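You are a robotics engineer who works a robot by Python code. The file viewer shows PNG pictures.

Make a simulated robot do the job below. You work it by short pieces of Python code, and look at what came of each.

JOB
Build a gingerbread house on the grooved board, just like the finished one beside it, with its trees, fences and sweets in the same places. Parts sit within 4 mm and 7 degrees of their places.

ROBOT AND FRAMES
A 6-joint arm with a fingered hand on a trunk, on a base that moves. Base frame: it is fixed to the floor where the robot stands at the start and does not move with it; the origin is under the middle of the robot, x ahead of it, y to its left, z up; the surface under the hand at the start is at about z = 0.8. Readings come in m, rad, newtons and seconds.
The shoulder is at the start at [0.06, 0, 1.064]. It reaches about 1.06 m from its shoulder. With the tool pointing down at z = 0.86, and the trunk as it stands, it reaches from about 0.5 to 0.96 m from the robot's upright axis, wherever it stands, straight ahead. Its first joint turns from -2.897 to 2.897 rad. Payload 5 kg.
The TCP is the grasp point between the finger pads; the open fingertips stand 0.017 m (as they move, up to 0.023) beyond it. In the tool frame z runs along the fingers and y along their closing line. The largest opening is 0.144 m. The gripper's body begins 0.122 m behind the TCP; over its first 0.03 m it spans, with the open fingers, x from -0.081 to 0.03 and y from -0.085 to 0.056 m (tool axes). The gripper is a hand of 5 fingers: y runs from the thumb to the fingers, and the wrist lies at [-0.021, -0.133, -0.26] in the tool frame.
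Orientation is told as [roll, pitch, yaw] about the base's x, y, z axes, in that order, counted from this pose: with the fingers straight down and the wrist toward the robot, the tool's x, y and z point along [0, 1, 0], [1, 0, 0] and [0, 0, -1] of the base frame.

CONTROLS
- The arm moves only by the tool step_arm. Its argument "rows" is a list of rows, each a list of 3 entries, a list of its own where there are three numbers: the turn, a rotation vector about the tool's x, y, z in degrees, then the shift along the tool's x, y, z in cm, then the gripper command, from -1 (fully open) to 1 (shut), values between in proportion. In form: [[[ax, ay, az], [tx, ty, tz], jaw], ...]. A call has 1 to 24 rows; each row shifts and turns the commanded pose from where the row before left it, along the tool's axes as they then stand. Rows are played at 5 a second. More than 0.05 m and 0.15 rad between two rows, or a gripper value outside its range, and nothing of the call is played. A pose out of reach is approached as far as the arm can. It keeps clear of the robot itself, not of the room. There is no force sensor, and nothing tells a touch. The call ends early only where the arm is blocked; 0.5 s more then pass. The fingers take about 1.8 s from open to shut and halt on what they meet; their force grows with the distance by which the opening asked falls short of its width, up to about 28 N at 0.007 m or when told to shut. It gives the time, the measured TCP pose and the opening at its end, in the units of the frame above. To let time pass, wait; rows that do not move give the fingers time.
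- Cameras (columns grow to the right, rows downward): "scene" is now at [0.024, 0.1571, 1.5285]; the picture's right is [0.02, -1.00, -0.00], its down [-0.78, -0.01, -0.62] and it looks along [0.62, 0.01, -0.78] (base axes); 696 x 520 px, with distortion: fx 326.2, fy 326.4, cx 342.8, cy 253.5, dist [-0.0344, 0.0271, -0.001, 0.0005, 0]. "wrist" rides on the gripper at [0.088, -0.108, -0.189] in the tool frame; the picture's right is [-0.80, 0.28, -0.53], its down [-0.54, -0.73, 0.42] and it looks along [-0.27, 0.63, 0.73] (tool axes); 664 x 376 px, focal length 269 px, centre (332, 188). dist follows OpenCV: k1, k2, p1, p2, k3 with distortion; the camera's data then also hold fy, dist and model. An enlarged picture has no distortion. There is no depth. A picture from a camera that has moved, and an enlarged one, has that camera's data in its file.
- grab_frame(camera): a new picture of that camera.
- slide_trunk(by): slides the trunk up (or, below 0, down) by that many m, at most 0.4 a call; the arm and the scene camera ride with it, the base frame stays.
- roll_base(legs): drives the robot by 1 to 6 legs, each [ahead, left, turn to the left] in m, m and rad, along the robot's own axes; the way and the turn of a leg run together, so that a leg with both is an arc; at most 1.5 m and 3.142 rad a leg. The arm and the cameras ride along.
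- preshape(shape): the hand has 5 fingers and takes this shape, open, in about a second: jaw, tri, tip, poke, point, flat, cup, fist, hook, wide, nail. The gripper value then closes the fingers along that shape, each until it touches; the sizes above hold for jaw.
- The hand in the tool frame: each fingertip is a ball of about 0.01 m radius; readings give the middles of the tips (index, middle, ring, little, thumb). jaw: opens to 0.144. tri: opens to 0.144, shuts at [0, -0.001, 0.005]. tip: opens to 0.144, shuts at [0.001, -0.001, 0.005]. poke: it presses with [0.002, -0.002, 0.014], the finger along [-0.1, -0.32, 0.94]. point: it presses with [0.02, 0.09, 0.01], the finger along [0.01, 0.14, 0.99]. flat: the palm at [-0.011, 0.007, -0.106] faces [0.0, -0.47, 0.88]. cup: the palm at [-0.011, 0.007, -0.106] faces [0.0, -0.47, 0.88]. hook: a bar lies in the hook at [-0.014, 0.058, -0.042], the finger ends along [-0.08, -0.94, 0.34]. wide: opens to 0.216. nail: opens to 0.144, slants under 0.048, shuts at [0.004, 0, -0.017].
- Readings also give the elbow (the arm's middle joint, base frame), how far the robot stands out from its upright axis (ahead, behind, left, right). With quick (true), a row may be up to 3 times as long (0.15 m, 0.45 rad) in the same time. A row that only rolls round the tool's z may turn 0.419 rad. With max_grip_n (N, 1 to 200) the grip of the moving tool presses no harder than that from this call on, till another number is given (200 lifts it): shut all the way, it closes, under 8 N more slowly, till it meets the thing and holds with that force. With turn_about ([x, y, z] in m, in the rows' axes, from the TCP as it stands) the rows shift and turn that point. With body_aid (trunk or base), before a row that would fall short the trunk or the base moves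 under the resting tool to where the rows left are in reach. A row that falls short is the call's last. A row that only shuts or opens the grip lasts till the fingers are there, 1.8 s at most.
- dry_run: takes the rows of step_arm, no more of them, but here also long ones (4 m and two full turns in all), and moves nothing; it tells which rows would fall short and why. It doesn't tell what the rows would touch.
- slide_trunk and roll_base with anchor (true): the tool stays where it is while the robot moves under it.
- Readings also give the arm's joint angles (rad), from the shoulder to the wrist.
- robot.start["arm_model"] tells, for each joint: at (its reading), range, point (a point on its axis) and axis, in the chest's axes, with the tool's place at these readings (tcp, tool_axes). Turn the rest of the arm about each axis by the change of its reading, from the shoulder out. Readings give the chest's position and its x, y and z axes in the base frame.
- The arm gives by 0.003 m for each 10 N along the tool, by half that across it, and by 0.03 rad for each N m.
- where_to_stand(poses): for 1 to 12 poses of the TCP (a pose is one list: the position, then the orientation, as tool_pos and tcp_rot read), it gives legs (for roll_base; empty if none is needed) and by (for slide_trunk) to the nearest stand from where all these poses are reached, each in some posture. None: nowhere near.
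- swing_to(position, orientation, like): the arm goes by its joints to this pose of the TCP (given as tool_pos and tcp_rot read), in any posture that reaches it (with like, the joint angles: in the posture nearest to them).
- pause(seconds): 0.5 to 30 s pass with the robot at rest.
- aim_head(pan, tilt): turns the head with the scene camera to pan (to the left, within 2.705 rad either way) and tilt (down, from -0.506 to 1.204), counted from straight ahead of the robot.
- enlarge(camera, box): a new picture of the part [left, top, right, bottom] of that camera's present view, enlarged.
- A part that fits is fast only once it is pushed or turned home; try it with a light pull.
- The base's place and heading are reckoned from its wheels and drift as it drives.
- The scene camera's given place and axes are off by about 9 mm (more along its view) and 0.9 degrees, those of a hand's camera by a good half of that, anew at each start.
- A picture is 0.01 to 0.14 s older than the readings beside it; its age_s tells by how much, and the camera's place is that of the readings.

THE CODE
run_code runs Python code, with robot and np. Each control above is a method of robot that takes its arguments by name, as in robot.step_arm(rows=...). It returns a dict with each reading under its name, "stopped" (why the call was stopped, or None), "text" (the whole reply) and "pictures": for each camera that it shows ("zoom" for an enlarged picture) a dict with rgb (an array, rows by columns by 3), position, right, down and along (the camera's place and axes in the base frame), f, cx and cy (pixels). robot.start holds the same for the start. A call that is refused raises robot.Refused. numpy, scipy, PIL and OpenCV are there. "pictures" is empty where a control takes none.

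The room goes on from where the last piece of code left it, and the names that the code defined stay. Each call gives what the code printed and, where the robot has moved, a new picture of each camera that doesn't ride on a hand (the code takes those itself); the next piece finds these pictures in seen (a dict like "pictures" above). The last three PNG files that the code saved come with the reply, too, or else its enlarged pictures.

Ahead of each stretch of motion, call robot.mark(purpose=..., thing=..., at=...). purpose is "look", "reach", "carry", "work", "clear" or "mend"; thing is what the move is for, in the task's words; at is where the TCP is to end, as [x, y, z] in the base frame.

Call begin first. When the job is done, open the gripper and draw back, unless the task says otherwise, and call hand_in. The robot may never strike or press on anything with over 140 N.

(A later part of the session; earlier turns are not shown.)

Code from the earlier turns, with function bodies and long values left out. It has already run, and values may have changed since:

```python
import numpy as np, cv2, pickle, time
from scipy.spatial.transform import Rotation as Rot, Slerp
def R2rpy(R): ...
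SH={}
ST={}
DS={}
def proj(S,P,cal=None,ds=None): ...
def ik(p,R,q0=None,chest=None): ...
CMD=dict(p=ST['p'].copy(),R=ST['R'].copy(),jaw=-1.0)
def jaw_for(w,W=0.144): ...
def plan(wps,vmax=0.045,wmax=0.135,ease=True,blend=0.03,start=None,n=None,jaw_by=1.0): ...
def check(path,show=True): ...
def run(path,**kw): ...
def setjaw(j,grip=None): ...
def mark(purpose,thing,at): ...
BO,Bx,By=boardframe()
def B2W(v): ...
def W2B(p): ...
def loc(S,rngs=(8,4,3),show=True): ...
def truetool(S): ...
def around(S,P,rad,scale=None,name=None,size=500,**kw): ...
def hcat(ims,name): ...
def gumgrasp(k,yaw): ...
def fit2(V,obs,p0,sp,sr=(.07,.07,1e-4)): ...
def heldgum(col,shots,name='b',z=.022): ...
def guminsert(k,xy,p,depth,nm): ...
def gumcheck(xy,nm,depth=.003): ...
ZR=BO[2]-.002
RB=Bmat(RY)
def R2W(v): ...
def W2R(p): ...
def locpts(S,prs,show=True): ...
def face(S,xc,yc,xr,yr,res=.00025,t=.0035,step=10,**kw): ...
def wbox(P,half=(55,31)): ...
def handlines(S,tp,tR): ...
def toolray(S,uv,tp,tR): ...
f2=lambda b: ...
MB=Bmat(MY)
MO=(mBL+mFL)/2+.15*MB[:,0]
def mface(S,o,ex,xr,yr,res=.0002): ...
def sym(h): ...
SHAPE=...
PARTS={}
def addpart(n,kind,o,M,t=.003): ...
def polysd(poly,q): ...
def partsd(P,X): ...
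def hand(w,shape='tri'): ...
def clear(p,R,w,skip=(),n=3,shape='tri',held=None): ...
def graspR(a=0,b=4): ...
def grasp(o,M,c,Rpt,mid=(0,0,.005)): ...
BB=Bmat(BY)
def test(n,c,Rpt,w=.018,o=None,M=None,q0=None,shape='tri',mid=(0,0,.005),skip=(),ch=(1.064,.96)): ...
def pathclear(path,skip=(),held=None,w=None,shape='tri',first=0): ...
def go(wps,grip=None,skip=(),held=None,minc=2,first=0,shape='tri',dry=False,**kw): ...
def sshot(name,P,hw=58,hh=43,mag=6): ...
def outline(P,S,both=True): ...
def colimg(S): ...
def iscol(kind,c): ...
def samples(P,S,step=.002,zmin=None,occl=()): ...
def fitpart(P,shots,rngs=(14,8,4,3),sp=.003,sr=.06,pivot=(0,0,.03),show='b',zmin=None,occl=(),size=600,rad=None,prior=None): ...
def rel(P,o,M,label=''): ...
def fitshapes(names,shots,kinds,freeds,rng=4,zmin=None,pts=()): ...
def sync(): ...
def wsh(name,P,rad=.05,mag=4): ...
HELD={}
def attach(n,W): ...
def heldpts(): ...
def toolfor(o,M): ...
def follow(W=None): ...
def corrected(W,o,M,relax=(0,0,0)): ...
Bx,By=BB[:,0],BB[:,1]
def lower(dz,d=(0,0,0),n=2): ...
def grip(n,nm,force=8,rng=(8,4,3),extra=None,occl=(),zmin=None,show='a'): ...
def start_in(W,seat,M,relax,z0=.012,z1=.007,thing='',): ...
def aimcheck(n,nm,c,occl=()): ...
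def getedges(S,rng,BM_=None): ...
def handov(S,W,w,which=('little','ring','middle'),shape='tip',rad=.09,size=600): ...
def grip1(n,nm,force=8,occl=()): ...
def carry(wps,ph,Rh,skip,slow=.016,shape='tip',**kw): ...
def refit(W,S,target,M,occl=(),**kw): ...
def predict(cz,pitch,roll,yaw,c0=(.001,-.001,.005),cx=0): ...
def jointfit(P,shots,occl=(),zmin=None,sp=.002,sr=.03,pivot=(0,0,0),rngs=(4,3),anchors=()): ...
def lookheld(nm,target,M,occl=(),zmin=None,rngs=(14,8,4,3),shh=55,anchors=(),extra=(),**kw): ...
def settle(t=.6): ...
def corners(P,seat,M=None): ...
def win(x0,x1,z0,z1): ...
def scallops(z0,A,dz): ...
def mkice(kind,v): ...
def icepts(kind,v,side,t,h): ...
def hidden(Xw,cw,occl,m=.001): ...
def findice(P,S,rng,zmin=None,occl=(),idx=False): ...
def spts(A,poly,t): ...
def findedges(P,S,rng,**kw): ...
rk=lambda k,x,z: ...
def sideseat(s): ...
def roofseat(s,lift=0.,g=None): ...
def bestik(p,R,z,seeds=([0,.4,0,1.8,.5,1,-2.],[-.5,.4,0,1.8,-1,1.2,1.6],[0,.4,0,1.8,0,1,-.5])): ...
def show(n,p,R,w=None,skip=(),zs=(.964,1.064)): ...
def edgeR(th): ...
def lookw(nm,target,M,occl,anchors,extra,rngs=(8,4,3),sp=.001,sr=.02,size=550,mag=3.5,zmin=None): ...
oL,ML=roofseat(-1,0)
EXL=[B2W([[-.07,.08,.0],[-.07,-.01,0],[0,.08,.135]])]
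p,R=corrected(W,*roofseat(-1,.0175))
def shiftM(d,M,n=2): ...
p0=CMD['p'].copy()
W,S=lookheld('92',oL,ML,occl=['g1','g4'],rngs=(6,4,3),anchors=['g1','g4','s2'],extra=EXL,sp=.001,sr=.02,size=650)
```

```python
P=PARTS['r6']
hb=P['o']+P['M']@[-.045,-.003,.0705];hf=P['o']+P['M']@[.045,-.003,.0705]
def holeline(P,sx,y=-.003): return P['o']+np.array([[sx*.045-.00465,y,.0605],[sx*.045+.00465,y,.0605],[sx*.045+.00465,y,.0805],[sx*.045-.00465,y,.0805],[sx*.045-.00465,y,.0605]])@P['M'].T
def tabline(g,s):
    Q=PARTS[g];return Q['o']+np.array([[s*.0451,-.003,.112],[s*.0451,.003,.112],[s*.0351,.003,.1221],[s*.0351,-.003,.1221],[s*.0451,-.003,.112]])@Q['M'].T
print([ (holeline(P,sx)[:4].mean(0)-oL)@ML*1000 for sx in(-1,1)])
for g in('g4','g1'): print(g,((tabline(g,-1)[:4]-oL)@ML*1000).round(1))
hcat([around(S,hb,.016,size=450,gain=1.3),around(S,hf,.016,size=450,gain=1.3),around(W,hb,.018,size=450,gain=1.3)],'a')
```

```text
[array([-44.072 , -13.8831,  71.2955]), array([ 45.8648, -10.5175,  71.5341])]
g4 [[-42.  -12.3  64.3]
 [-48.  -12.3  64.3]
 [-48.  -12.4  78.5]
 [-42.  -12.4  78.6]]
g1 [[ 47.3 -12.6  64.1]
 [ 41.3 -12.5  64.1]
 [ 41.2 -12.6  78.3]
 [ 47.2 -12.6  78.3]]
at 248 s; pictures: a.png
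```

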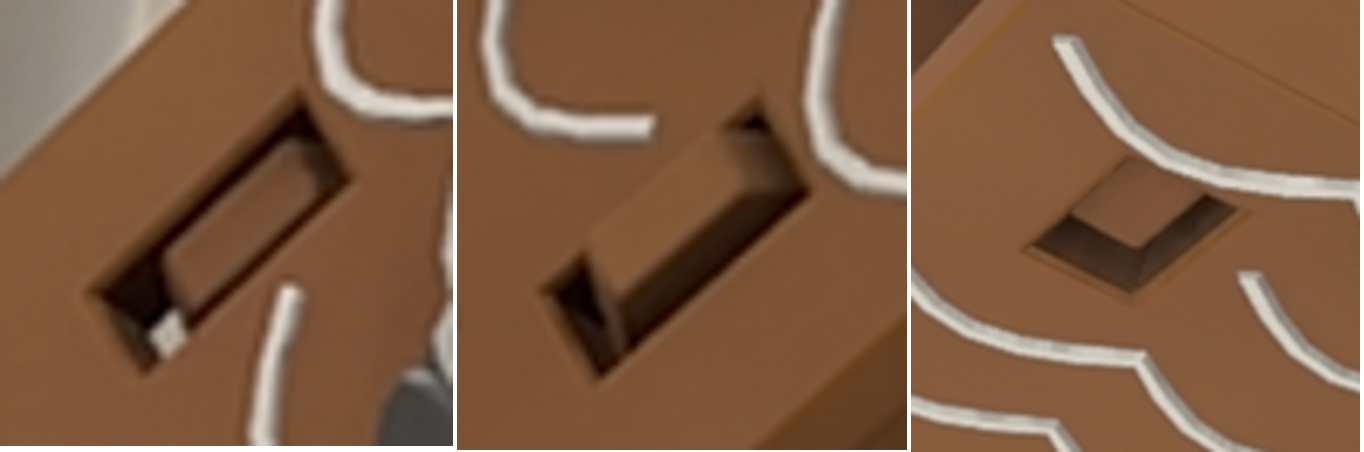

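```python
oT=oL+ML@[-.0004,-.0005,.0004]
p,R=corrected(W,oT,ML)
print((p-CMD['p'])@ML*1000)
p0,R0_c=CMD['p'].copy(),CMD['R'].copy();d=(p-p0)@ML
sl=Slerp([0,1],Rot.from_matrix([R0_c,R]))
run([(p0+ML@[d[0]*a,d[1]*b,d[2]*a],sl(c).as_matrix(),CMD['jaw']) for a,b,c in((.8,.2,.4),(1,.55,.8),(1,.85,1),(1,1,1))])
settle()
W,S=lookheld('93',oL,ML,occl=['g1','g4'],rngs=(6,4,3),anchors=['g1','g4','s2'],extra=EXL,sp=.001,sr=.02,size=650)
```

```text
[-1.1059  9.0009 -0.5782]
t 248.6 p [0.7425 0.0327 0.9433] rpy [ -4.3   42.   -79.41] err mm [ 0.4 -0.9  1.4] deg [ 0.11 -0.2   0.37] width 0.0033 stopped None chest z 1.0604
w93 cam-tool [-0.9  1.1  0.1] fk-tool [-1.   0.7  1.3] [ 0.16 -0.05  0.07] [ 0.03 -0.18 -0.05]
loc: too few edges 13
fit n [202, 225] med px 0.41 sd origin mm [0.07 0.04 0.06] deg [0.06 0.06 0.05]
joint [(212, 0.24), (28, 0.51), (223, 0.18), (232, 0.47)] sd [0.11 0.15 0.09] [0.07 0.08 0.07]
in tool [-0.3 -5.4 89.7] [-2.7 -0.3  4.9]
true-cmd [ 1.8 -1.5  1.4] [-0.11 -0.05  0.45]
part vs seat off mm [-0.6 -1.7  1. ] rot deg [ 0.1 -0.2  0.2]
at 249 s; pictures: scene, b.png
```

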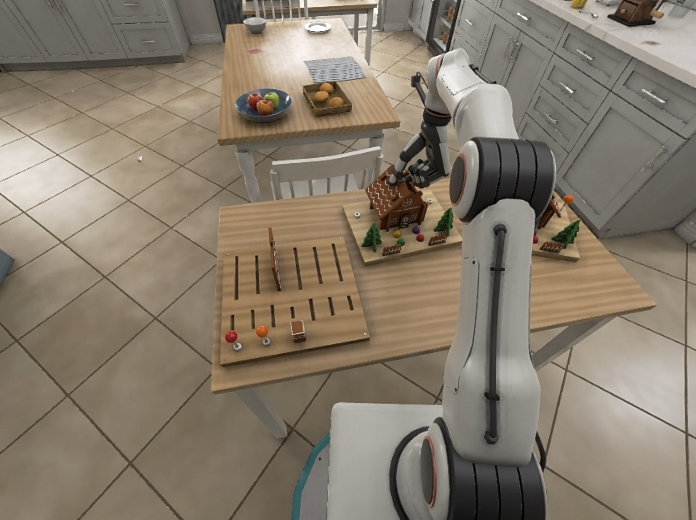

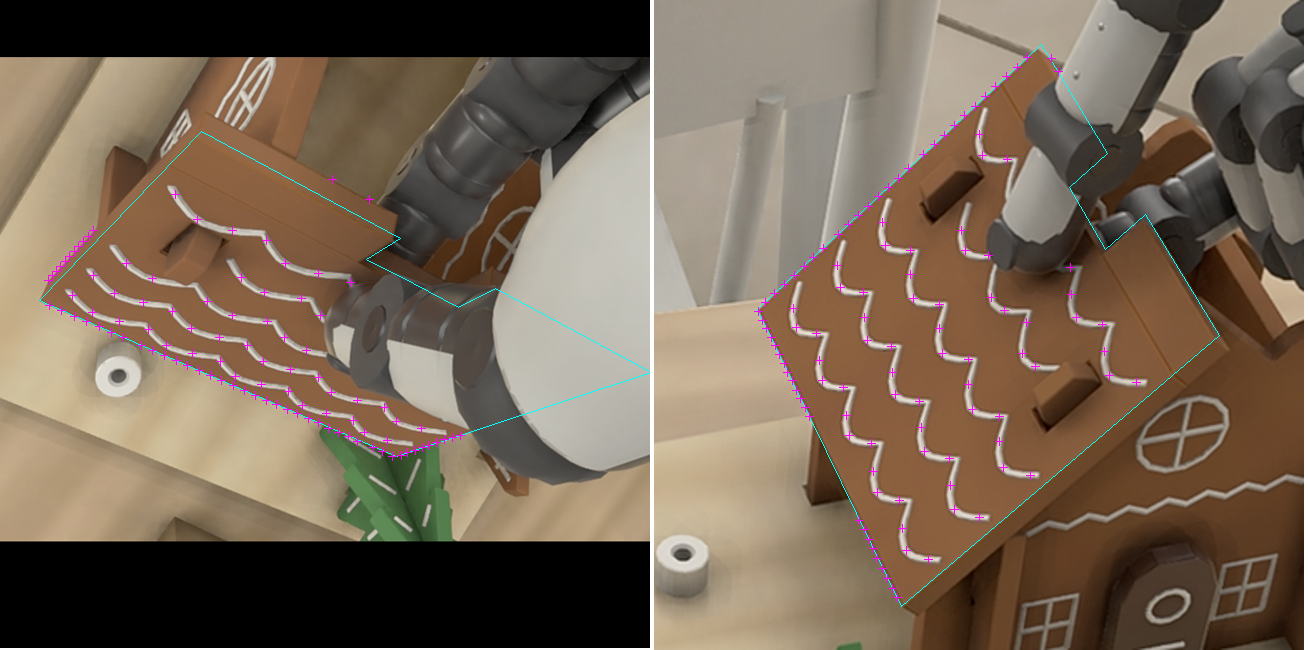

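```python
shiftM([0,.002,-.0008],ML,n=2)
settle()
W,S=lookheld('94',oL,ML,occl=['g1','g4'],rngs=(6,4,3),anchors=['g1','g4','s2'],extra=EXL,sp=.001,sr=.02,size=650)
```

```text
t 249.6 p [0.7427 0.0325 0.9431] rpy [ -4.24  42.   -79.41] err mm [ 0.4 -0.3  3.2] deg [ 0.12 -0.25  0.33] width 0.0033 stopped None chest z 1.0605
w94 cam-tool [-1.1  1.   0.7] fk-tool [-0.9  0.2  1.3] [ 0.09 -0.15 -0.06] [-0.05 -0.25 -0.01]
loc: too few edges 11
fit n [212, 224] med px 0.34 sd origin mm [0.07 0.04 0.06] deg [0.05 0.06 0.04]
joint [(211, 0.25), (35, 0.43), (222, 0.16), (233, 0.48)] sd [0.1  0.13 0.09] [0.07 0.08 0.07]
in tool [-0.4 -5.8 90. ] [-2.6 -0.5  4.8]
true-cmd [ 2.  -3.2  2.6] [-0.17  0.12  0.54]
part vs seat off mm [-0.6 -1.8  1. ] rot deg [ 0.1 -0.2  0.2]
at 250 s; pictures: scene, b.png
```

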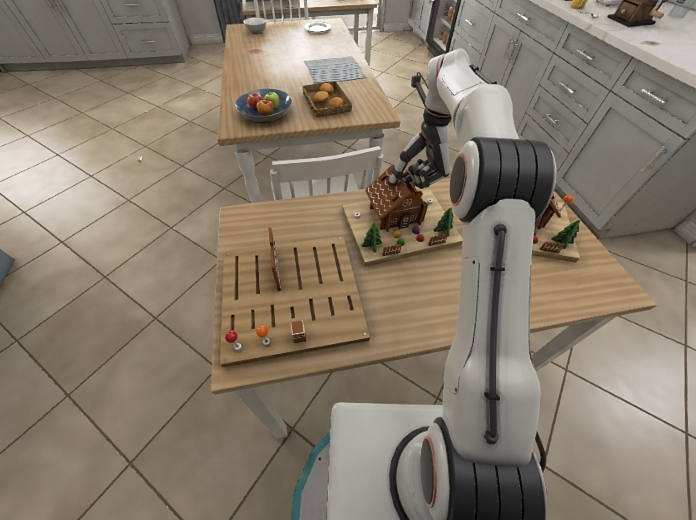

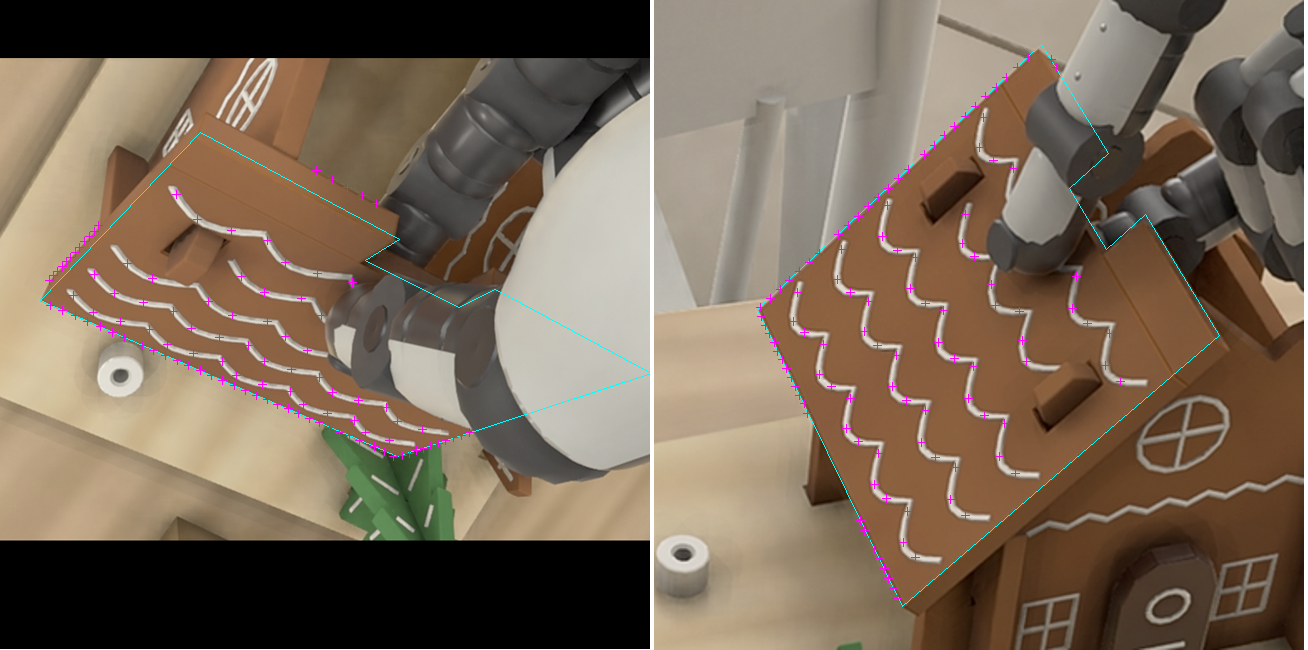

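```python
P=PARTS['r6']
hb=P['o']+P['M']@[-.045,-.006,.0705];hf=P['o']+P['M']@[.045,-.006,.0705]
def L2(S,*Ls): return [proj(S,L) for L in Ls]
ims=[around(S,hb,.016,size=450,gain=1.3,lines=L2(S,holeline(P,-1),tabline('g4',-1))),around(S,hf,.016,size=450,gain=1.3,lines=L2(S,holeline(P,1),tabline('g1',-1))),around(W,hb,.018,size=450,gain=1.3,lines=L2(W,holeline(P,-1),tabline('g4',-1)))]
hcat(ims,'a')
ims=[around(S,hb,.016,size=450,gain=1.3),around(S,hf,.016,size=450,gain=1.3),around(W,hb,.018,size=450,gain=1.3)]
hcat(ims,'c')
print([k for k in SH if k[0]=='s'][:20])
```

```text
['s0', 's1', 's2', 's4', 's5', 's6', 's7', 's8', 's9', 's11', 's12', 's13', 's15', 's16', 's16h', 's20', 's21', 's22', 's23', 's24']
at 250 s; pictures: a.png, c.png
```

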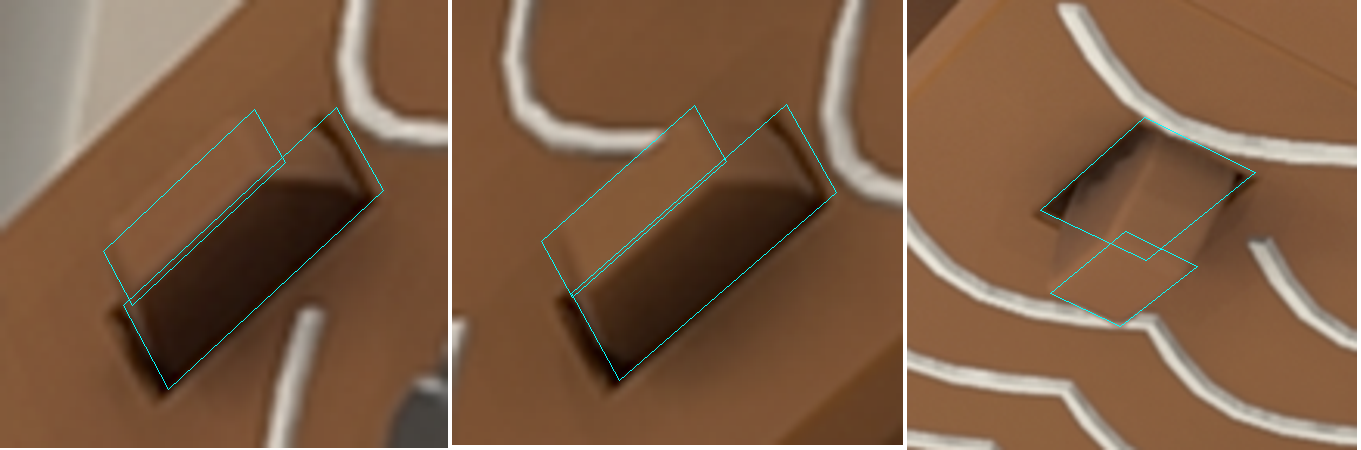

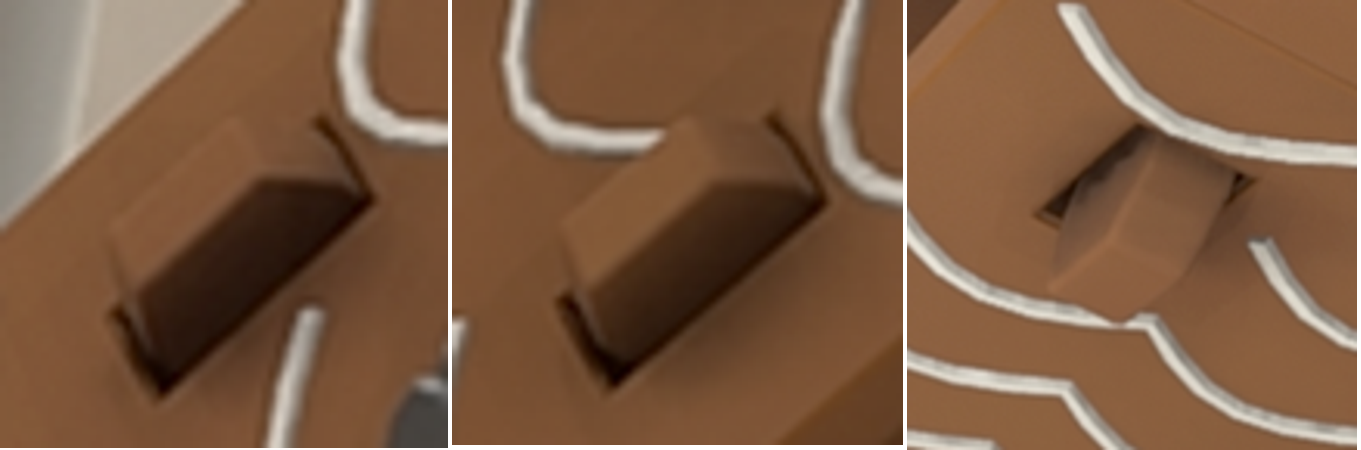

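```python
print([k for k in SH if not k[1:].isdigit()])
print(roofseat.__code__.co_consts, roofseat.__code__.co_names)
def toM(o,M): return MO+MB@(BB.T@(o-BO)), MB@BB.T@M
print(MO,MB)
mo,mM=toM(*roofseat(-1,0))
Pm=dict(kind='roof',o=mo,M=mM,t=.003)
go_,gM=toM(B2W([0,-.010,0.0005]),BB)
Gm=dict(kind='gable',o=go_,M=gM,t=.003)
ims=[]
for k in ('sm','s1','w1'):
    if k in SH:
        S_=SH[k];ims.append(around(S_,MO+MB@[0,.02,.08],.11,size=600,gain=1.3,lines=outline(Pm,S_,False)+outline(Gm,S_,False)))
hcat(ims,'a')
```

```text
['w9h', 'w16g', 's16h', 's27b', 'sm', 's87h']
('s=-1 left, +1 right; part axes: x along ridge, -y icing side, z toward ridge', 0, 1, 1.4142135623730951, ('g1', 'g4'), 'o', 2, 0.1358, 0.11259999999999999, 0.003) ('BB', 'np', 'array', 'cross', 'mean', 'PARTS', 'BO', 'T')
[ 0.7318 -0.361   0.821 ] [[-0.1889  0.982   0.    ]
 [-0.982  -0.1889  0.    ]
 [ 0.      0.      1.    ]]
at 250 s; pictures: a.png
```

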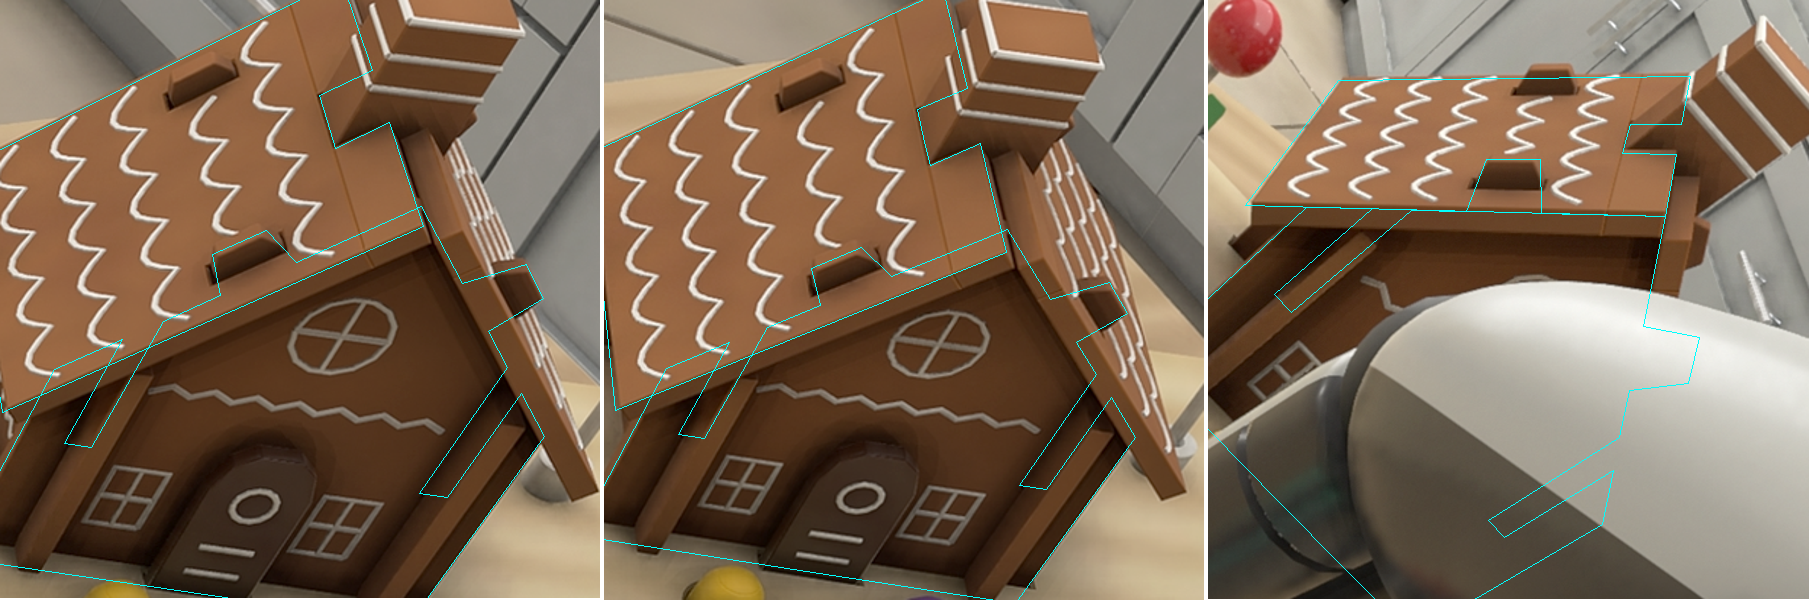

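```python
shs=[SH['sm'],SH['s1'],SH['w1']]
Pm=dict(kind='roof',o=mo.copy(),M=mM.copy(),t=.003)
fitpart(Pm,shs,rngs=(6,4,3),sp=.003,sr=.03,pivot=(0,0,.055),show=None)
rel(Pm,mo,mM,'model roof vs seat')
Gm=dict(kind='gable',o=go_.copy(),M=gM.copy(),t=.003)
ims=[]
for S_ in (SH['s1'],SH['w1']):
    for sx in(1,-1):
        c=Pm['o']+Pm['M']@[sx*.045,-.006,.0705]
        ims.append(around(S_,c,.016,size=400,gain=1.3,lines=L2(S_,holeline(Pm,sx))))
hcat(ims,'a')
```

```text
fit n [209, 241, 165] med px 0.27 sd origin mm [0.14 0.09 0.04] deg [0.06 0.04 0.04]
model roof vs seat off mm [ 1.1 -1.5  1.6] rot deg [ 0. -0. -0.]
at 250 s; pictures: a.png
```

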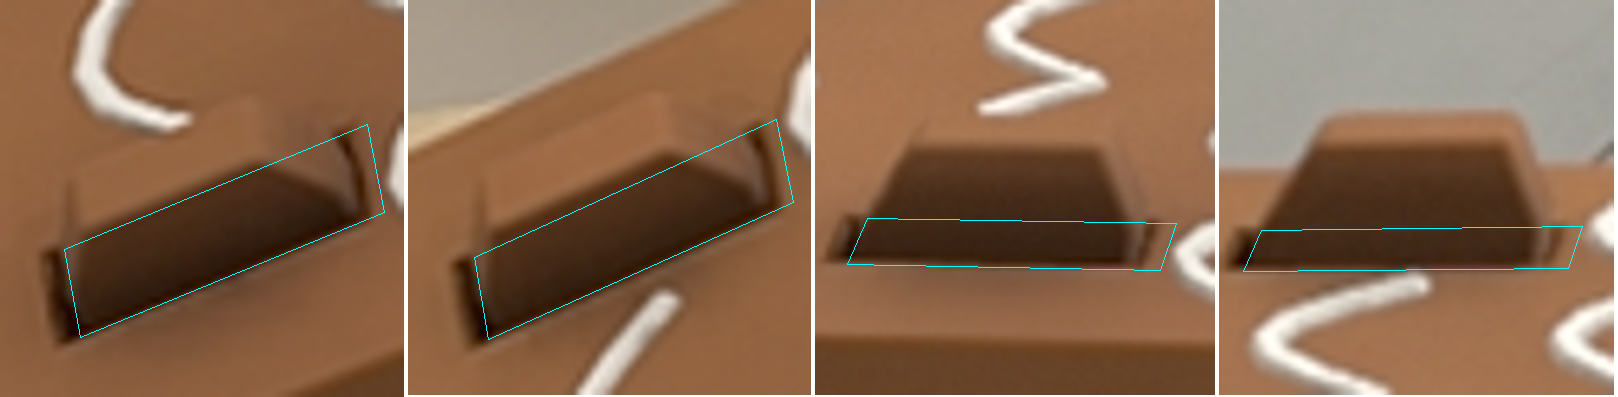

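```python
roofseat0=roofseat
def roofseat(s,lift=0.):
    o,M=roofseat0(s,lift);return o+M@[0,-.0016,.0011]+By*.0004,M
P=PARTS['r3'];print('r3',(W2R(P['o'])*1000).round(1),np.degrees(Rot.from_matrix(RB.T@P['M']).as_rotvec()).round(1))
print(edgeR(45).round(3))
for th in (35,45,55):
  for cz in (.056,.064):
    p,R=grasp(P['o'],P['M'],[0,0,cz],edgeR(th),mid=(0,0,.004))
    q,e=ik(p,R,[0.2,0.5,0,1.6,0,1.1,-0.5])
    print(th,cz,'pick',p.round(3),np.degrees(R2rpy(R)).round(1),q.round(2),round(e,4),clear(p,R,.144,skip=['r3'],shape='tip',n=2),clear(p,R,.144,skip=[k for k in PARTS if k!='r3'],shape='tip',n=2))
    o,M=roofseat(1,0);p,R=grasp(o,M,[0,0,cz],edgeR(th),mid=(0,0,.004));q,e=ik(p,R,q)
    print('      place',p.round(3),np.degrees(R2rpy(R)).round(1),q.round(2),round(e,4),clear(p,R,.144,skip=['r3'],shape='tip',n=3))
print(robot.start['fingertips'])
```

```text
r3 [-27.  70. -10.] [ 0.  0. 90.]
[[-0.     1.    -0.   ]
 [ 0.707  0.     0.707]
 [ 0.707  0.    -0.707]]
35 0.056 pick [0.525 0.347 0.868] [35.   0.  12.6] [-0.39  0.29  0.    2.26  1.96  0.47 -1.7 ] 0.0 [(34.9, 'rack', 'index'), (52.9, 'table', 'index')] [(8.0, 'r3', 'thumb')]
      place [ 0.758 -0.024  0.925] [-10.   0.  17.] [ 0.07  0.46  0.    1.65  0.12  0.44 -0.73] 0.0 [(17.9, 's5', 'index'), (19.4, 'g4', 'middle'), (20.9, 'r6', 'thumb')]
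35 0.064 pick [0.525 0.347 0.876] [35.   0.  12.6] [-0.39  0.27  0.    2.26  1.92  0.46 -1.65] 0.0 [(42.9, 'rack', 'index'), (60.9, 'table', 'index')] [(8.0, 'r3', 'thumb')]
      place [ 0.756 -0.019  0.93 ] [-10.   0.  17.] [ 0.06  0.45  0.    1.65  0.1   0.45 -0.7 ] 0.0 [(19.8, 'r6', 'thumb'), (23.5, 's5', 'index'), (23.7, 'g4', 'middle')]
45 0.056 pick [0.525 0.346 0.868] [45.   0.  12.6] [-0.31  0.37  0.    2.27  1.91  0.73 -1.77] 0.0 [(34.4, 'rack', 'little'), (52.4, 'table', 'little')] [(8.0, 'r3', 'thumb')]
      place [ 0.758 -0.025  0.925] [ 0.  0. 17.] [ 0.15  0.5   0.    1.58  0.38  0.61 -1.  ] 0.0 [(18.0, 's5', 'index'), (22.3, 'g4', 'middle'), (24.5, 'g1', 'thumb')]
45 0.064 pick [0.525 0.346 0.876] [45.   0.  12.6] [-0.31  0.35  0.    2.27  1.89  0.72 -1.74] 0.0 [(42.4, 'rack', 'little'), (60.4, 'table', 'little')] [(8.0, 'r3', 'thumb')]
      place [ 0.756 -0.019  0.93 ] [ 0.  0. 17.] [ 0.14  0.49  0.    1.58  0.37  0.61 -0.98] 0.0 [(23.8, 's5', 'index'), (24.3, 'g1', 'thumb'), (24.3, 'g4', 'index')]
55 0.056 pick [0.525 0.346 0.867] [55.   0.  12.6] [-0.24  0.47  0.    2.26  1.85  0.98 -1.83] 0.0 [(18.9, 'rack', 'little'), (36.9, 'table', 'little')] [(8.0, 'r3', 'index')]
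      place [ 0.758 -0.025  0.925] [10.  0. 17.] [ 0.21  0.57  0.    1.5   0.51  0.79 -1.14] 0.0 [(18.3, 's5', 'index'), (24.3, 'g4', 'index'), (24.5, 'g1', 'thumb')]
55 0.064 pick [0.525 0.346 0.875] [55.   0.  12.6] [-0.24  0.44  0.    2.26  1.84  0.97 -1.81] 0.0 [(26.9, 'rack', 'little'), (44.9, 'table', 'little')] [(8.0, 'r3', 'index')]
      place [ 0.757 -0.02   0.93 ] [10.  0. 17.] [ 0.21  0.56  0.    1.5   0.5   0.79 -1.12] 0.0 [(24.0, 's5', 'index'), (24.3, 'g1', 'thumb'), (24.3, 'g4', 'index')]
[[0.0087, 0.0816, 0.0046], [-0.0158, 0.0817, 0.0051], [-0.0389, 0.0832, -0.0007], [-0.0613, 0.0799, -0.0262], [0.0001, -0.0827, 0.003]]
at 250 s; pictures: none, as the robot has not moved
```

```python
TH3,CZ3=50,.060
P=PARTS['r3'];pg,Rg=grasp(P['o'],P['M'],[0,0,CZ3],edgeR(TH3),mid=(0,0,.004))
tp,tR=truetool(W)
pa=CMD['p']+ML@[0,-.0025,.001];ja=jaw_for(.022)
print(clear(tp,tR,.022,shape='tip',n=4))
pb=pa+ML@[0,-.002,.05]
pc=pb+[-.03,.04,.045]
pd=pg+[0.01,-.05,.105]
pe=pg-Rg[:,2]*.03+[0,0,.02]
sl=Slerp([0,1],Rot.from_matrix([CMD['R'],Rg]))
wps=[(pb,None,None),(pc,sl(.15).as_matrix(),jaw_for(.04)),(pd,sl(.93).as_matrix(),-1),(pe,Rg,-1),(pg,Rg,-1)]
path=plan(wps,start=(pa,CMD['R'],ja),blend=.02)
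check(path)
for i,(p,R,j) in enumerate(path): print(i,p.round(3),np.degrees(R2rpy(R)).round(0),round(j,2),clear(p,R,(1-j)*.072,shape='tip',n=2))
```

```text
[(6.1, 'r6', 'thumb'), (11.8, 'g1', 'ring'), (27.2, 'g4', 'index'), (32.7, 's5', 'index')]
rows 17 ikerr 0.0000 max dq 0.29 min|q6| 0.68 qend [-0.28  0.4   0.    2.27  1.87  0.85 -1.79]
0 [0.747 0.019 0.96 ] [ -5.  42. -80.] 0.69 [(8.1, 'r6', 'thumb'), (28.3, 'g4', 'index')]
1 [0.746 0.01  0.988] [ -2.  42. -76.] 0.64 [(14.1, 'r6', 'index'), (35.2, 'g1', 'index')]
2 [0.73  0.031 1.012] [  5.  42. -66.] 0.51 [(16.5, 'r6', 'index'), (36.9, 'g1', 'index')]
3 [0.713 0.054 1.022] [ 13.  41. -57.] 0.37 [(28.9, 'r6', 'index'), (45.0, 'g1', 'index')]
4 [0.693 0.08  1.017] [ 19.  40. -47.] 0.22 [(35.5, 'r6', 'index'), (44.7, 'g1', 'index')]
5 [0.674 0.106 1.012] [ 26.  37. -38.] 0.08 [(46.6, 'r6', 'index'), (51.3, 'g1', 'index')]
6 [0.655 0.132 1.007] [ 31.  34. -30.] -0.07 [(57.7, 'r6', 'little'), (63.5, 'g1', 'index')]
7 [0.636 0.158 1.002] [ 36.  30. -23.] -0.22 [(62.2, 'r6', 'little'), (74.1, 'g1', 'little')]
8 [0.617 0.184 0.998] [ 40.  26. -16.] -0.36 [(71.1, 'tu5', 'little'), (72.7, 'r6', 'little')]
9 [0.598 0.21  0.993] [ 43.  22. -10.] -0.51 [(68.3, 'tu5', 'little'), (84.6, 'tl1', 'little')]
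10 [0.579 0.236 0.988] [45. 17. -4.] -0.66 [(75.8, 'tu5', 'little'), (88.9, 'tl1', 'little')]
11 [0.56  0.262 0.983] [47. 12.  1.] -0.81 [(87.1, 'tu5', 'little'), (92.2, 'r3', 'thumb')]
12 [0.541 0.288 0.977] [49.  6.  7.] -0.95 [(69.0, 'r3', 'thumb'), (100.5, 'tu5', 'little')]
13 [0.533 0.307 0.95 ] [50.  3. 10.] -1.0 [(36.5, 'r3', 'index'), (98.5, 'tu5', 'little')]
14 [0.53  0.324 0.911] [50.  0. 12.] -1.0 [(15.0, 'r3', 'index'), (69.6, 'rack', 'little')]
15 [0.527 0.339 0.885] [50.  0. 13.] -1.0 [(8.2, 'r3', 'index'), (43.6, 'rack', 'little')]
16 [0.525 0.346 0.872] [50.  0. 13.] -1.0 [(8.0, 'r3', 'index'), (30.6, 'rack', 'little')]
at 250 s; pictures: none, as the robot has not moved
```

```python
Rc=CMD['R'].copy()
pre=[(pa+ML@[0,-.0005*i,z],Rc,ja) for i,z in enumerate((.007,.022,.042))]
pb=pa+ML@[0,-.003,.064]
pc=pb+[-.025,.035,.04]
wps=[(pb,None,None),(pc,sl(.15).as_matrix(),jaw_for(.04)),(pd,sl(.93).as_matrix(),-1),(pe,Rg,-1),(pg,Rg,-1)]
path=pre+plan(wps,start=pre[-1],blend=.015,vmax=.04)
check(path)
print([clear(p,R,(1-j)*.072,shape='tip',n=1)[0] for p,R,j in path])
mark('clear','left roof panel',pb)
run([(pa,Rc,jaw_for(.012))]);setjaw(ja)
S=sshot('s95',PARTS['r6']['o']+PARTS['r6']['M']@[0,0,.055],hw=60,hh=50);loc(S,show=False)
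fitpart(PARTS['r6'],[S],rngs=(4,3),sp=.0005,sr=.01,pivot=(0,0,.07),show='a');rel(PARTS['r6'],*roofseat(-1,0),'after release')
print(ST['fingertips'])
```

```text
rows 20 ikerr 0.0000 max dq 0.29 min|q6| 0.68 qend [-0.28  0.4   0.    2.27  1.87  0.85 -1.79]
[(5.3, 'r6', 'thumb'), (7.1, 'r6', 'thumb'), (12.7, 'r6', 'thumb'), (26.0, 'r6', 'index'), (25.9, 'r6', 'index'), (29.9, 'r6', 'index'), (30.3, 'r6', 'index'), (38.1, 'r6', 'index'), (50.8, 'r6', 'index'), (58.4, 'r6', 'little'), (63.8, 'r6', 'little'), (70.0, 'tu5', 'little'), (70.0, 'tu5', 'little'), (79.6, 'tu5', 'little'), (83.8, 'r3', 'thumb'), (58.0, 'r3', 'index'), (28.5, 'r3', 'thumb'), (13.2, 'r3', 'index'), (8.1, 'r3', 'index'), (8.0, 'r3', 'index')]
t 251.0 p [0.7411 0.0328 0.942 ] rpy [ -4.3   41.94 -79.41] err mm [-0.9 -1.  -0.4] deg [ 0.06 -0.22  0.37] width 0.0074 stopped None chest z 1.0603
t 252.1 p [0.741  0.0329 0.9423] rpy [ -4.3   41.94 -79.41] err mm [-1.  -0.9 -0.1] deg [ 0.06 -0.22  0.37] width 0.0223 stopped None chest z 1.0604
fit n [227] med px 0.20 sd origin mm [0.34 0.34 0.13] deg [0.13 0.07 0.1 ]
after release off mm [ 0.   0.1 -0.2] rot deg [-0.   0.1  0.1]
[[0.0, 0.0213, 0.0058], [-0.0119, -0.0049, -0.0688], [-0.0353, -0.0104, -0.0791], [-0.0517, -0.0111, -0.0893], [-0.0001, -0.0222, 0.0038]]
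at 252 s; pictures: scene, a.png
```

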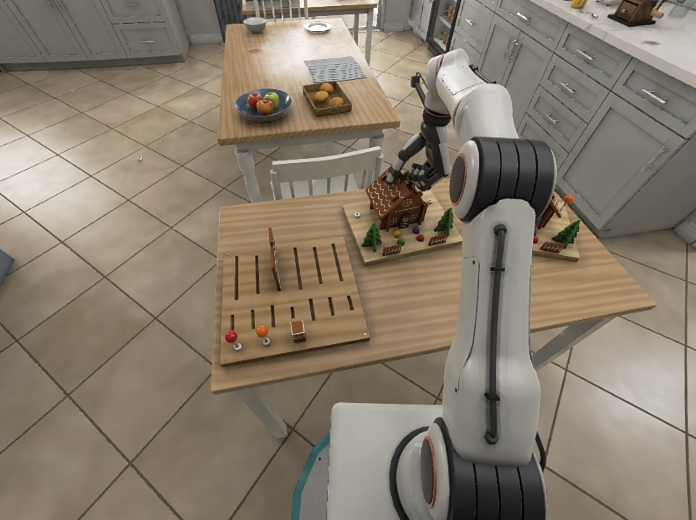

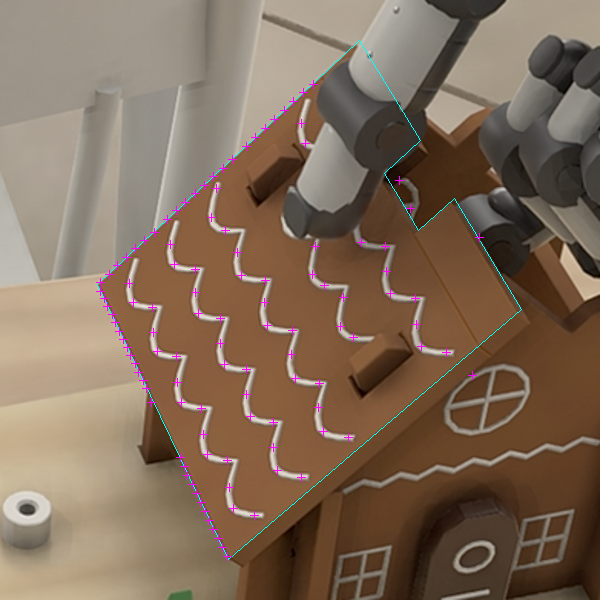

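```python
P=PARTS['r3'];r3_0=(P['o'].copy(),P['M'].copy())
S=sshot('s96',P['o']+P['M']@[0,0,.055],hw=50,hh=45);DS['s96']=DS.get('s95',np.zeros(6))
Pt=dict(kind='roof',o=P['o'].copy(),M=P['M'].copy(),t=.003)
fitpart(Pt,[S],rngs=(6,4,3),sp=.001,sr=.01,pivot=(0,0,0),zmin=ZR+.001,show='c');d,w=rel(Pt,*r3_0,'r3')
if np.abs(d).max()<3:
    run(path[:3]+path[3:4]) if False else None
    mark('reach','right roof panel',pg)
    run(path);settle()
    print(ST['fingertips'])
    V=P['o']+np.c_[SHAPE['roof'][:,0],0*SHAPE['roof'][:,0],SHAPE['roof'][:,1]]@P['M'].T
    W=wsh('w97',V,.02,mag=3)
    S=sshot('s97',P['o']+P['M']@[0,0,.055],hw=50,hh=45);DS['s97']=DS.get('s95',np.zeros(6))
    fitpart(P,[W],rngs=(10,6,4,3),sp=.002,sr=.02,pivot=(0,0,0),zmin=ZR+.001,show='a');rel(P,*r3_0,'r3 by wrist')
    tp,tR=truetool(W);T=tp+np.array(ST['fingertips'])[[0,4]]@tR.T
    print('tips in part',((T-P['o'])@P['M']*1000).round(1))
    around(S,P['o']+P['M']@[0,0,.06],.1,size=700,name='b')
```

```text
fit n [147] med px 0.19 sd origin mm [0.84 0.18 0.87] deg [0.1  0.38 0.05]
r3 off mm [0.1 0.6 0.3] rot deg [ 0.  -0.1 -0.1]
t 256.6 p [0.5247 0.3434 0.8717] rpy [49.79  0.06 12.89] err mm [-0.3 -2.6  0.1] deg [-0.22  0.01  0.31] width 0.134 stopped None chest z 1.0614
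[[0.0004, 0.081, 0.0041], [-0.0118, -0.005, -0.0672], [-0.0355, -0.0107, -0.0779], [-0.051, -0.0121, -0.0884], [0.0005, -0.0829, 0.0031]]
w97 cam-tool [ 0.7  0.8 -0.4] fk-tool [0.2 0.1 1.1] [-0.08  0.15  0.14] [ 0.06 -0.    0.09]
fit n [242] med px 0.24 sd origin mm [0.19 0.1  0.23] deg [0.05 0.08 0.06]
r3 by wrist off mm [ 0.4 -0.5  0.2] rot deg [ 0.1 -0.3 -0.1]
tips in part [[ 80.4  -0.7  60.1]
 [-83.5  -2.5  61.6]]
at 259 s; pictures: scene, c.png, a.png, b.png
```

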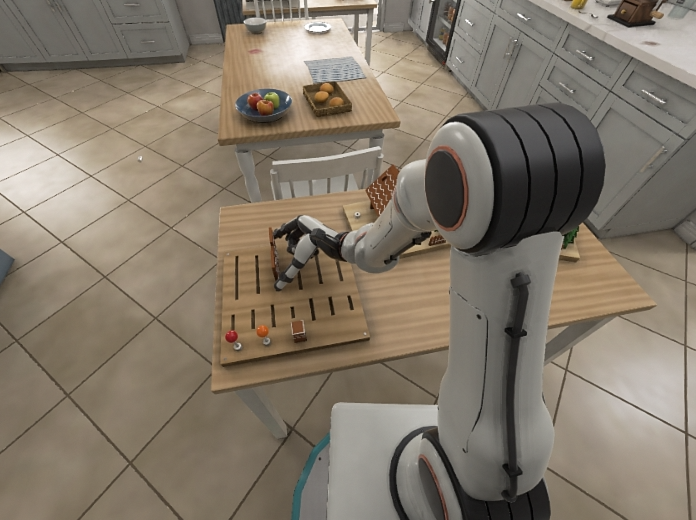

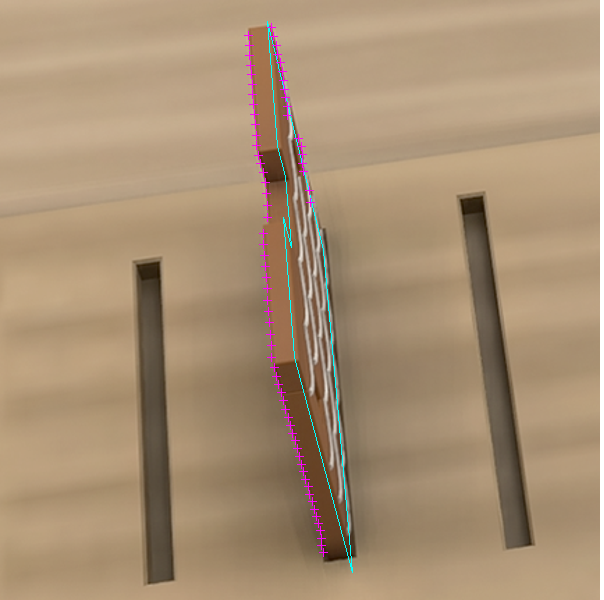

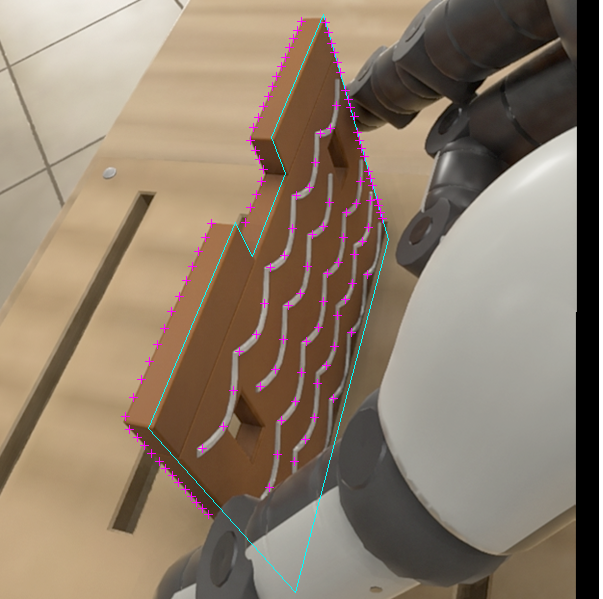

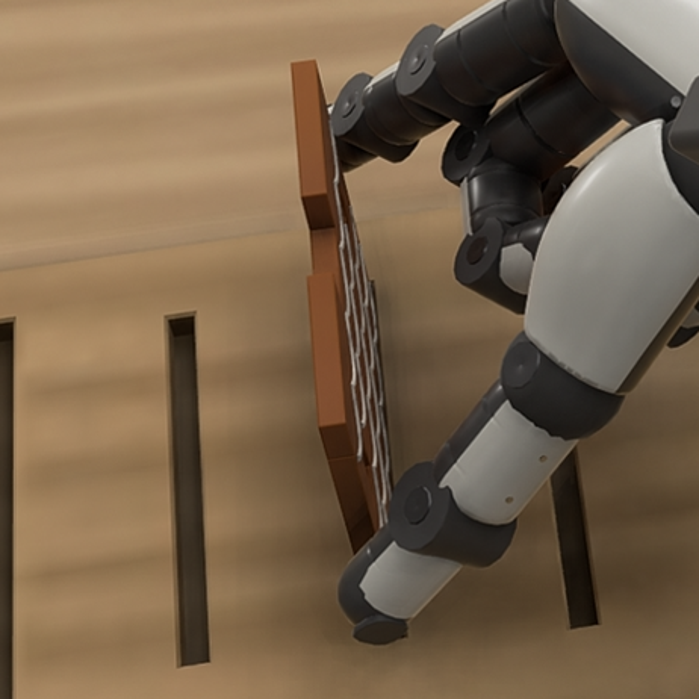

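```python
shiftM([.0013,.0021,-.0005],P['M'],n=1)
W=grip1('r3','98',force=15,occl=[])
P=PARTS['r3'];tp,tR=truetool(W);T=tp+np.array(ST['fingertips'])[[0,4]]@tR.T
print('tips in part',((T-P['o'])@P['M']*1000).round(1));print(HELD)
S=sshot('s98',P['o']+P['M']@[0,0,.055],hw=50,hh=45);DS['s98']=DS.get('s95',np.zeros(6))
around(S,P['o']+P['M']@[0,0,.06],.1,size=700,name='b')
```

```text
t 261.8 p [0.5254 0.3458 0.8692] rpy [49.73  0.06 12.78] err mm [-0.4 -2.5 -1.9] deg [-0.27 -0.    0.19] width 0.134 stopped None chest z 1.0614
t 262.9 p [0.5247 0.3459 0.869 ] rpy [49.79  0.06 12.78] err mm [-1.1 -2.4 -2.1] deg [-0.22  0.01  0.19] width 0.1273 stopped None chest z 1.0614
[[0.0002, 0.075, 0.0064], [-0.0124, -0.006, -0.069], [-0.0353, -0.0099, -0.0808], [-0.0507, -0.0114, -0.0901], [0.0001, -0.0721, 0.0061]]
w98 cam-tool [-0.   1.1  2. ] fk-tool [ 0.4 -0.   2. ] [0.02 0.04 0.12] [-0.    0.04 -0.01]
fit n [221] med px 0.25 sd origin mm [0.17 0.09 0.2 ] deg [0.05 0.07 0.05]
moved in rack off mm [-0.2 -0.7 -0. ] rot deg [-0.2  0.3 -0.1]
in tool [-45.7   0.4  40.6] [-38.8 -39.1  83.3]
tips in part [[ 74.6   3.9  57.1]
 [-72.5   2.4  57.3]]
{'n': 'r3', 'o': array([-0.0457,  0.0004,  0.0406]), 'M': array([[-0.0053,  0.6436,  0.7654],
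       [ 1.    ,  0.0086, -0.0003],
       [-0.0068,  0.7653, -0.6436]])}
at 263 s; pictures: scene, a.png, b.png
```

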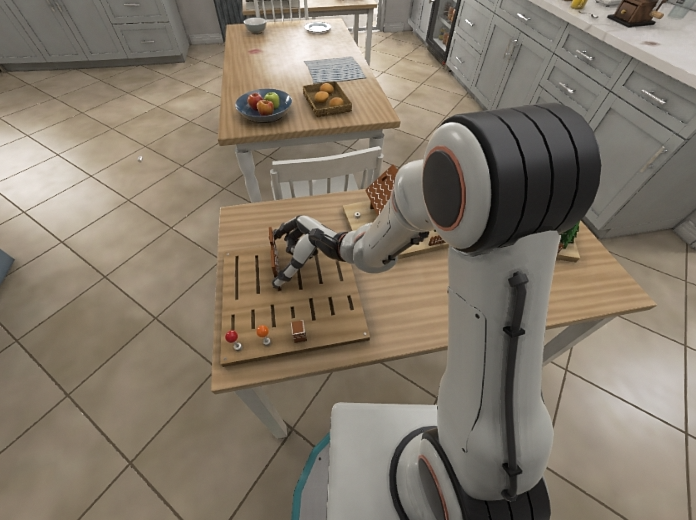

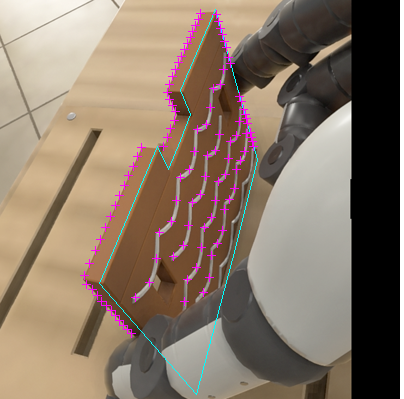

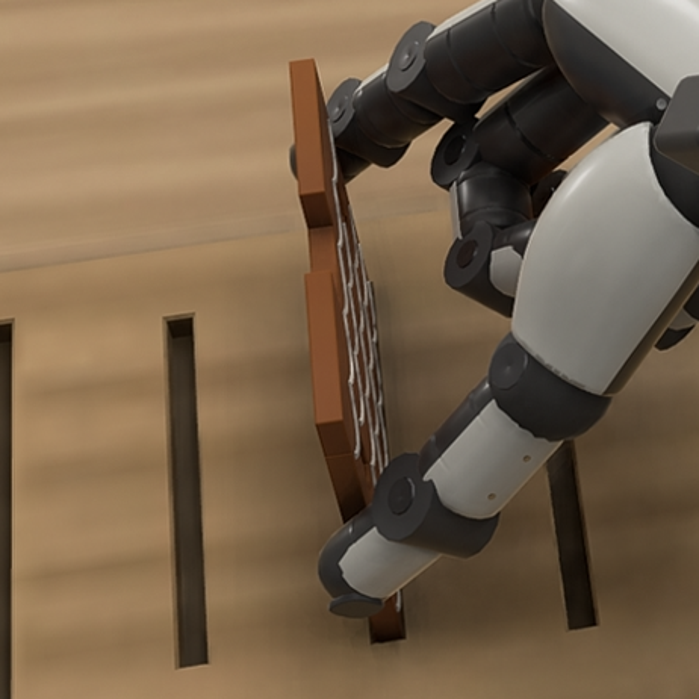

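```python
oR,MRr=roofseat(1,0)
ph,Rh=toolfor(*roofseat(1,.034))
p1,R1=toolfor(*roofseat(1,.06))
Rc=CMD['R'].copy();sl=Slerp([0,1],Rot.from_matrix([Rc,Rh]))
p0=CMD['p'].copy()
pre=[(p0+[0,0,z],Rc,CMD['jaw']) for z in(.004,.013,.028)]
wps=[(p0+[0,0,.07],None,None),(np.array([.66,.16,1.035]),sl(.6).as_matrix(),None),(np.array([.745,0.0,1.03]),Rh,None),(p1+[0,0,.008],Rh,None),(ph,Rh,None)]
path=pre+plan(wps,start=pre[-1],blend=.03,vmax=.036)
e,dq=check(path)
cl=[clear(p,R,.128,skip=['r3'],shape='tip',held=heldpts(),n=1)[0] for p,R,j in path];print(cl)
print(ph,np.degrees(R2rpy(Rh)))
if e<.002 and min(c[0] for c in cl[2:])>12:
    mark('carry','right roof panel',toolfor(oR,MRr)[0])
    run(path);settle()
    print(ST['fingertips'])
    EXR=[B2W([[.07,-.01,.0],[-.07,-.01,0],[0,-.01,.135]])]
    W,S=lookheld('99',oR,MRr,occl=['g1','g4','r6'],rngs=(20,12,6,4,3),anchors=['g1','r6'],extra=EXR,sp=.002,sr=.05,size=650)
```

```text
rows 21 ikerr 0.0000 max dq 0.19 min|q6| 0.70 qend [ 0.21  0.54  0.    1.47  0.39  0.79 -1.07]
[(-5.0, 'rack', 'HELD'), (4.0, 'rack', 'HELD'), (19.0, 'rack', 'HELD'), (38.5, 'rack', 'HELD'), (63.8, 'rack', 'HELD'), (78.9, 'rack', 'HELD'), (92.4, 'rack', 'HELD'), (106.2, 'rack', 'HELD'), (112.4, 'tu5', 'little'), (90.8, 'tu5', 'HELD'), (75.0, 'tu5', 'HELD'), (68.8, 'tu5', 'HELD'), (60.2, 'g4', 'HELD'), (38.8, 'g1', 'HELD'), (19.1, 'r6', 'HELD'), (36.0, 'r6', 'HELD'), (40.6, 'g4', 'HELD'), (48.3, 'g4', 'index'), (38.0, 'tu3', 'HELD'), (30.1, 'tu3', 'HELD'), (22.4, 'g4', 'index')]
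[ 0.7639 -0.0454  0.9497] [ 4.9417  0.3621 17.3151]
t 267.6 p [ 0.7641 -0.0455  0.9506] rpy [ 4.98  0.4  17.48] err mm [ 0.2 -0.1  0.9] deg [0.03 0.05 0.16] width 0.1229 stopped None chest z 1.0607
[[0.0002, 0.0727, 0.0056], [-0.0121, -0.0027, -0.083], [-0.0364, -0.0064, -0.0921], [-0.0535, -0.0076, -0.1002], [0.0013, -0.0709, 0.0042]]
w99 cam-tool [-1.  -1.  -0.7] fk-tool [-1.2 -1.4  0.1] [0.11 0.13 0.13] [-0.   -0.12  0.04]
fit n [223, 142] med px 0.31 sd origin mm [0.17 0.06 0.14] deg [0.03 0.1  0.04]
joint [(221, 0.24), (272, 0.74), (140, 0.21), (380, 0.41)] sd [0.24 0.09 0.21] [0.05 0.11 0.05]
in tool [-44.9   1.5  42.2] [-38.9 -38.3  84.2]
true-cmd [-0.4 -1.7 -0.4] [ 0.07 -0.19  0.12]
part vs seat off mm [  0.8 -33.9  -0.8] rot deg [0.6 0.1 1. ]
at 268 s; pictures: scene, b.png
```

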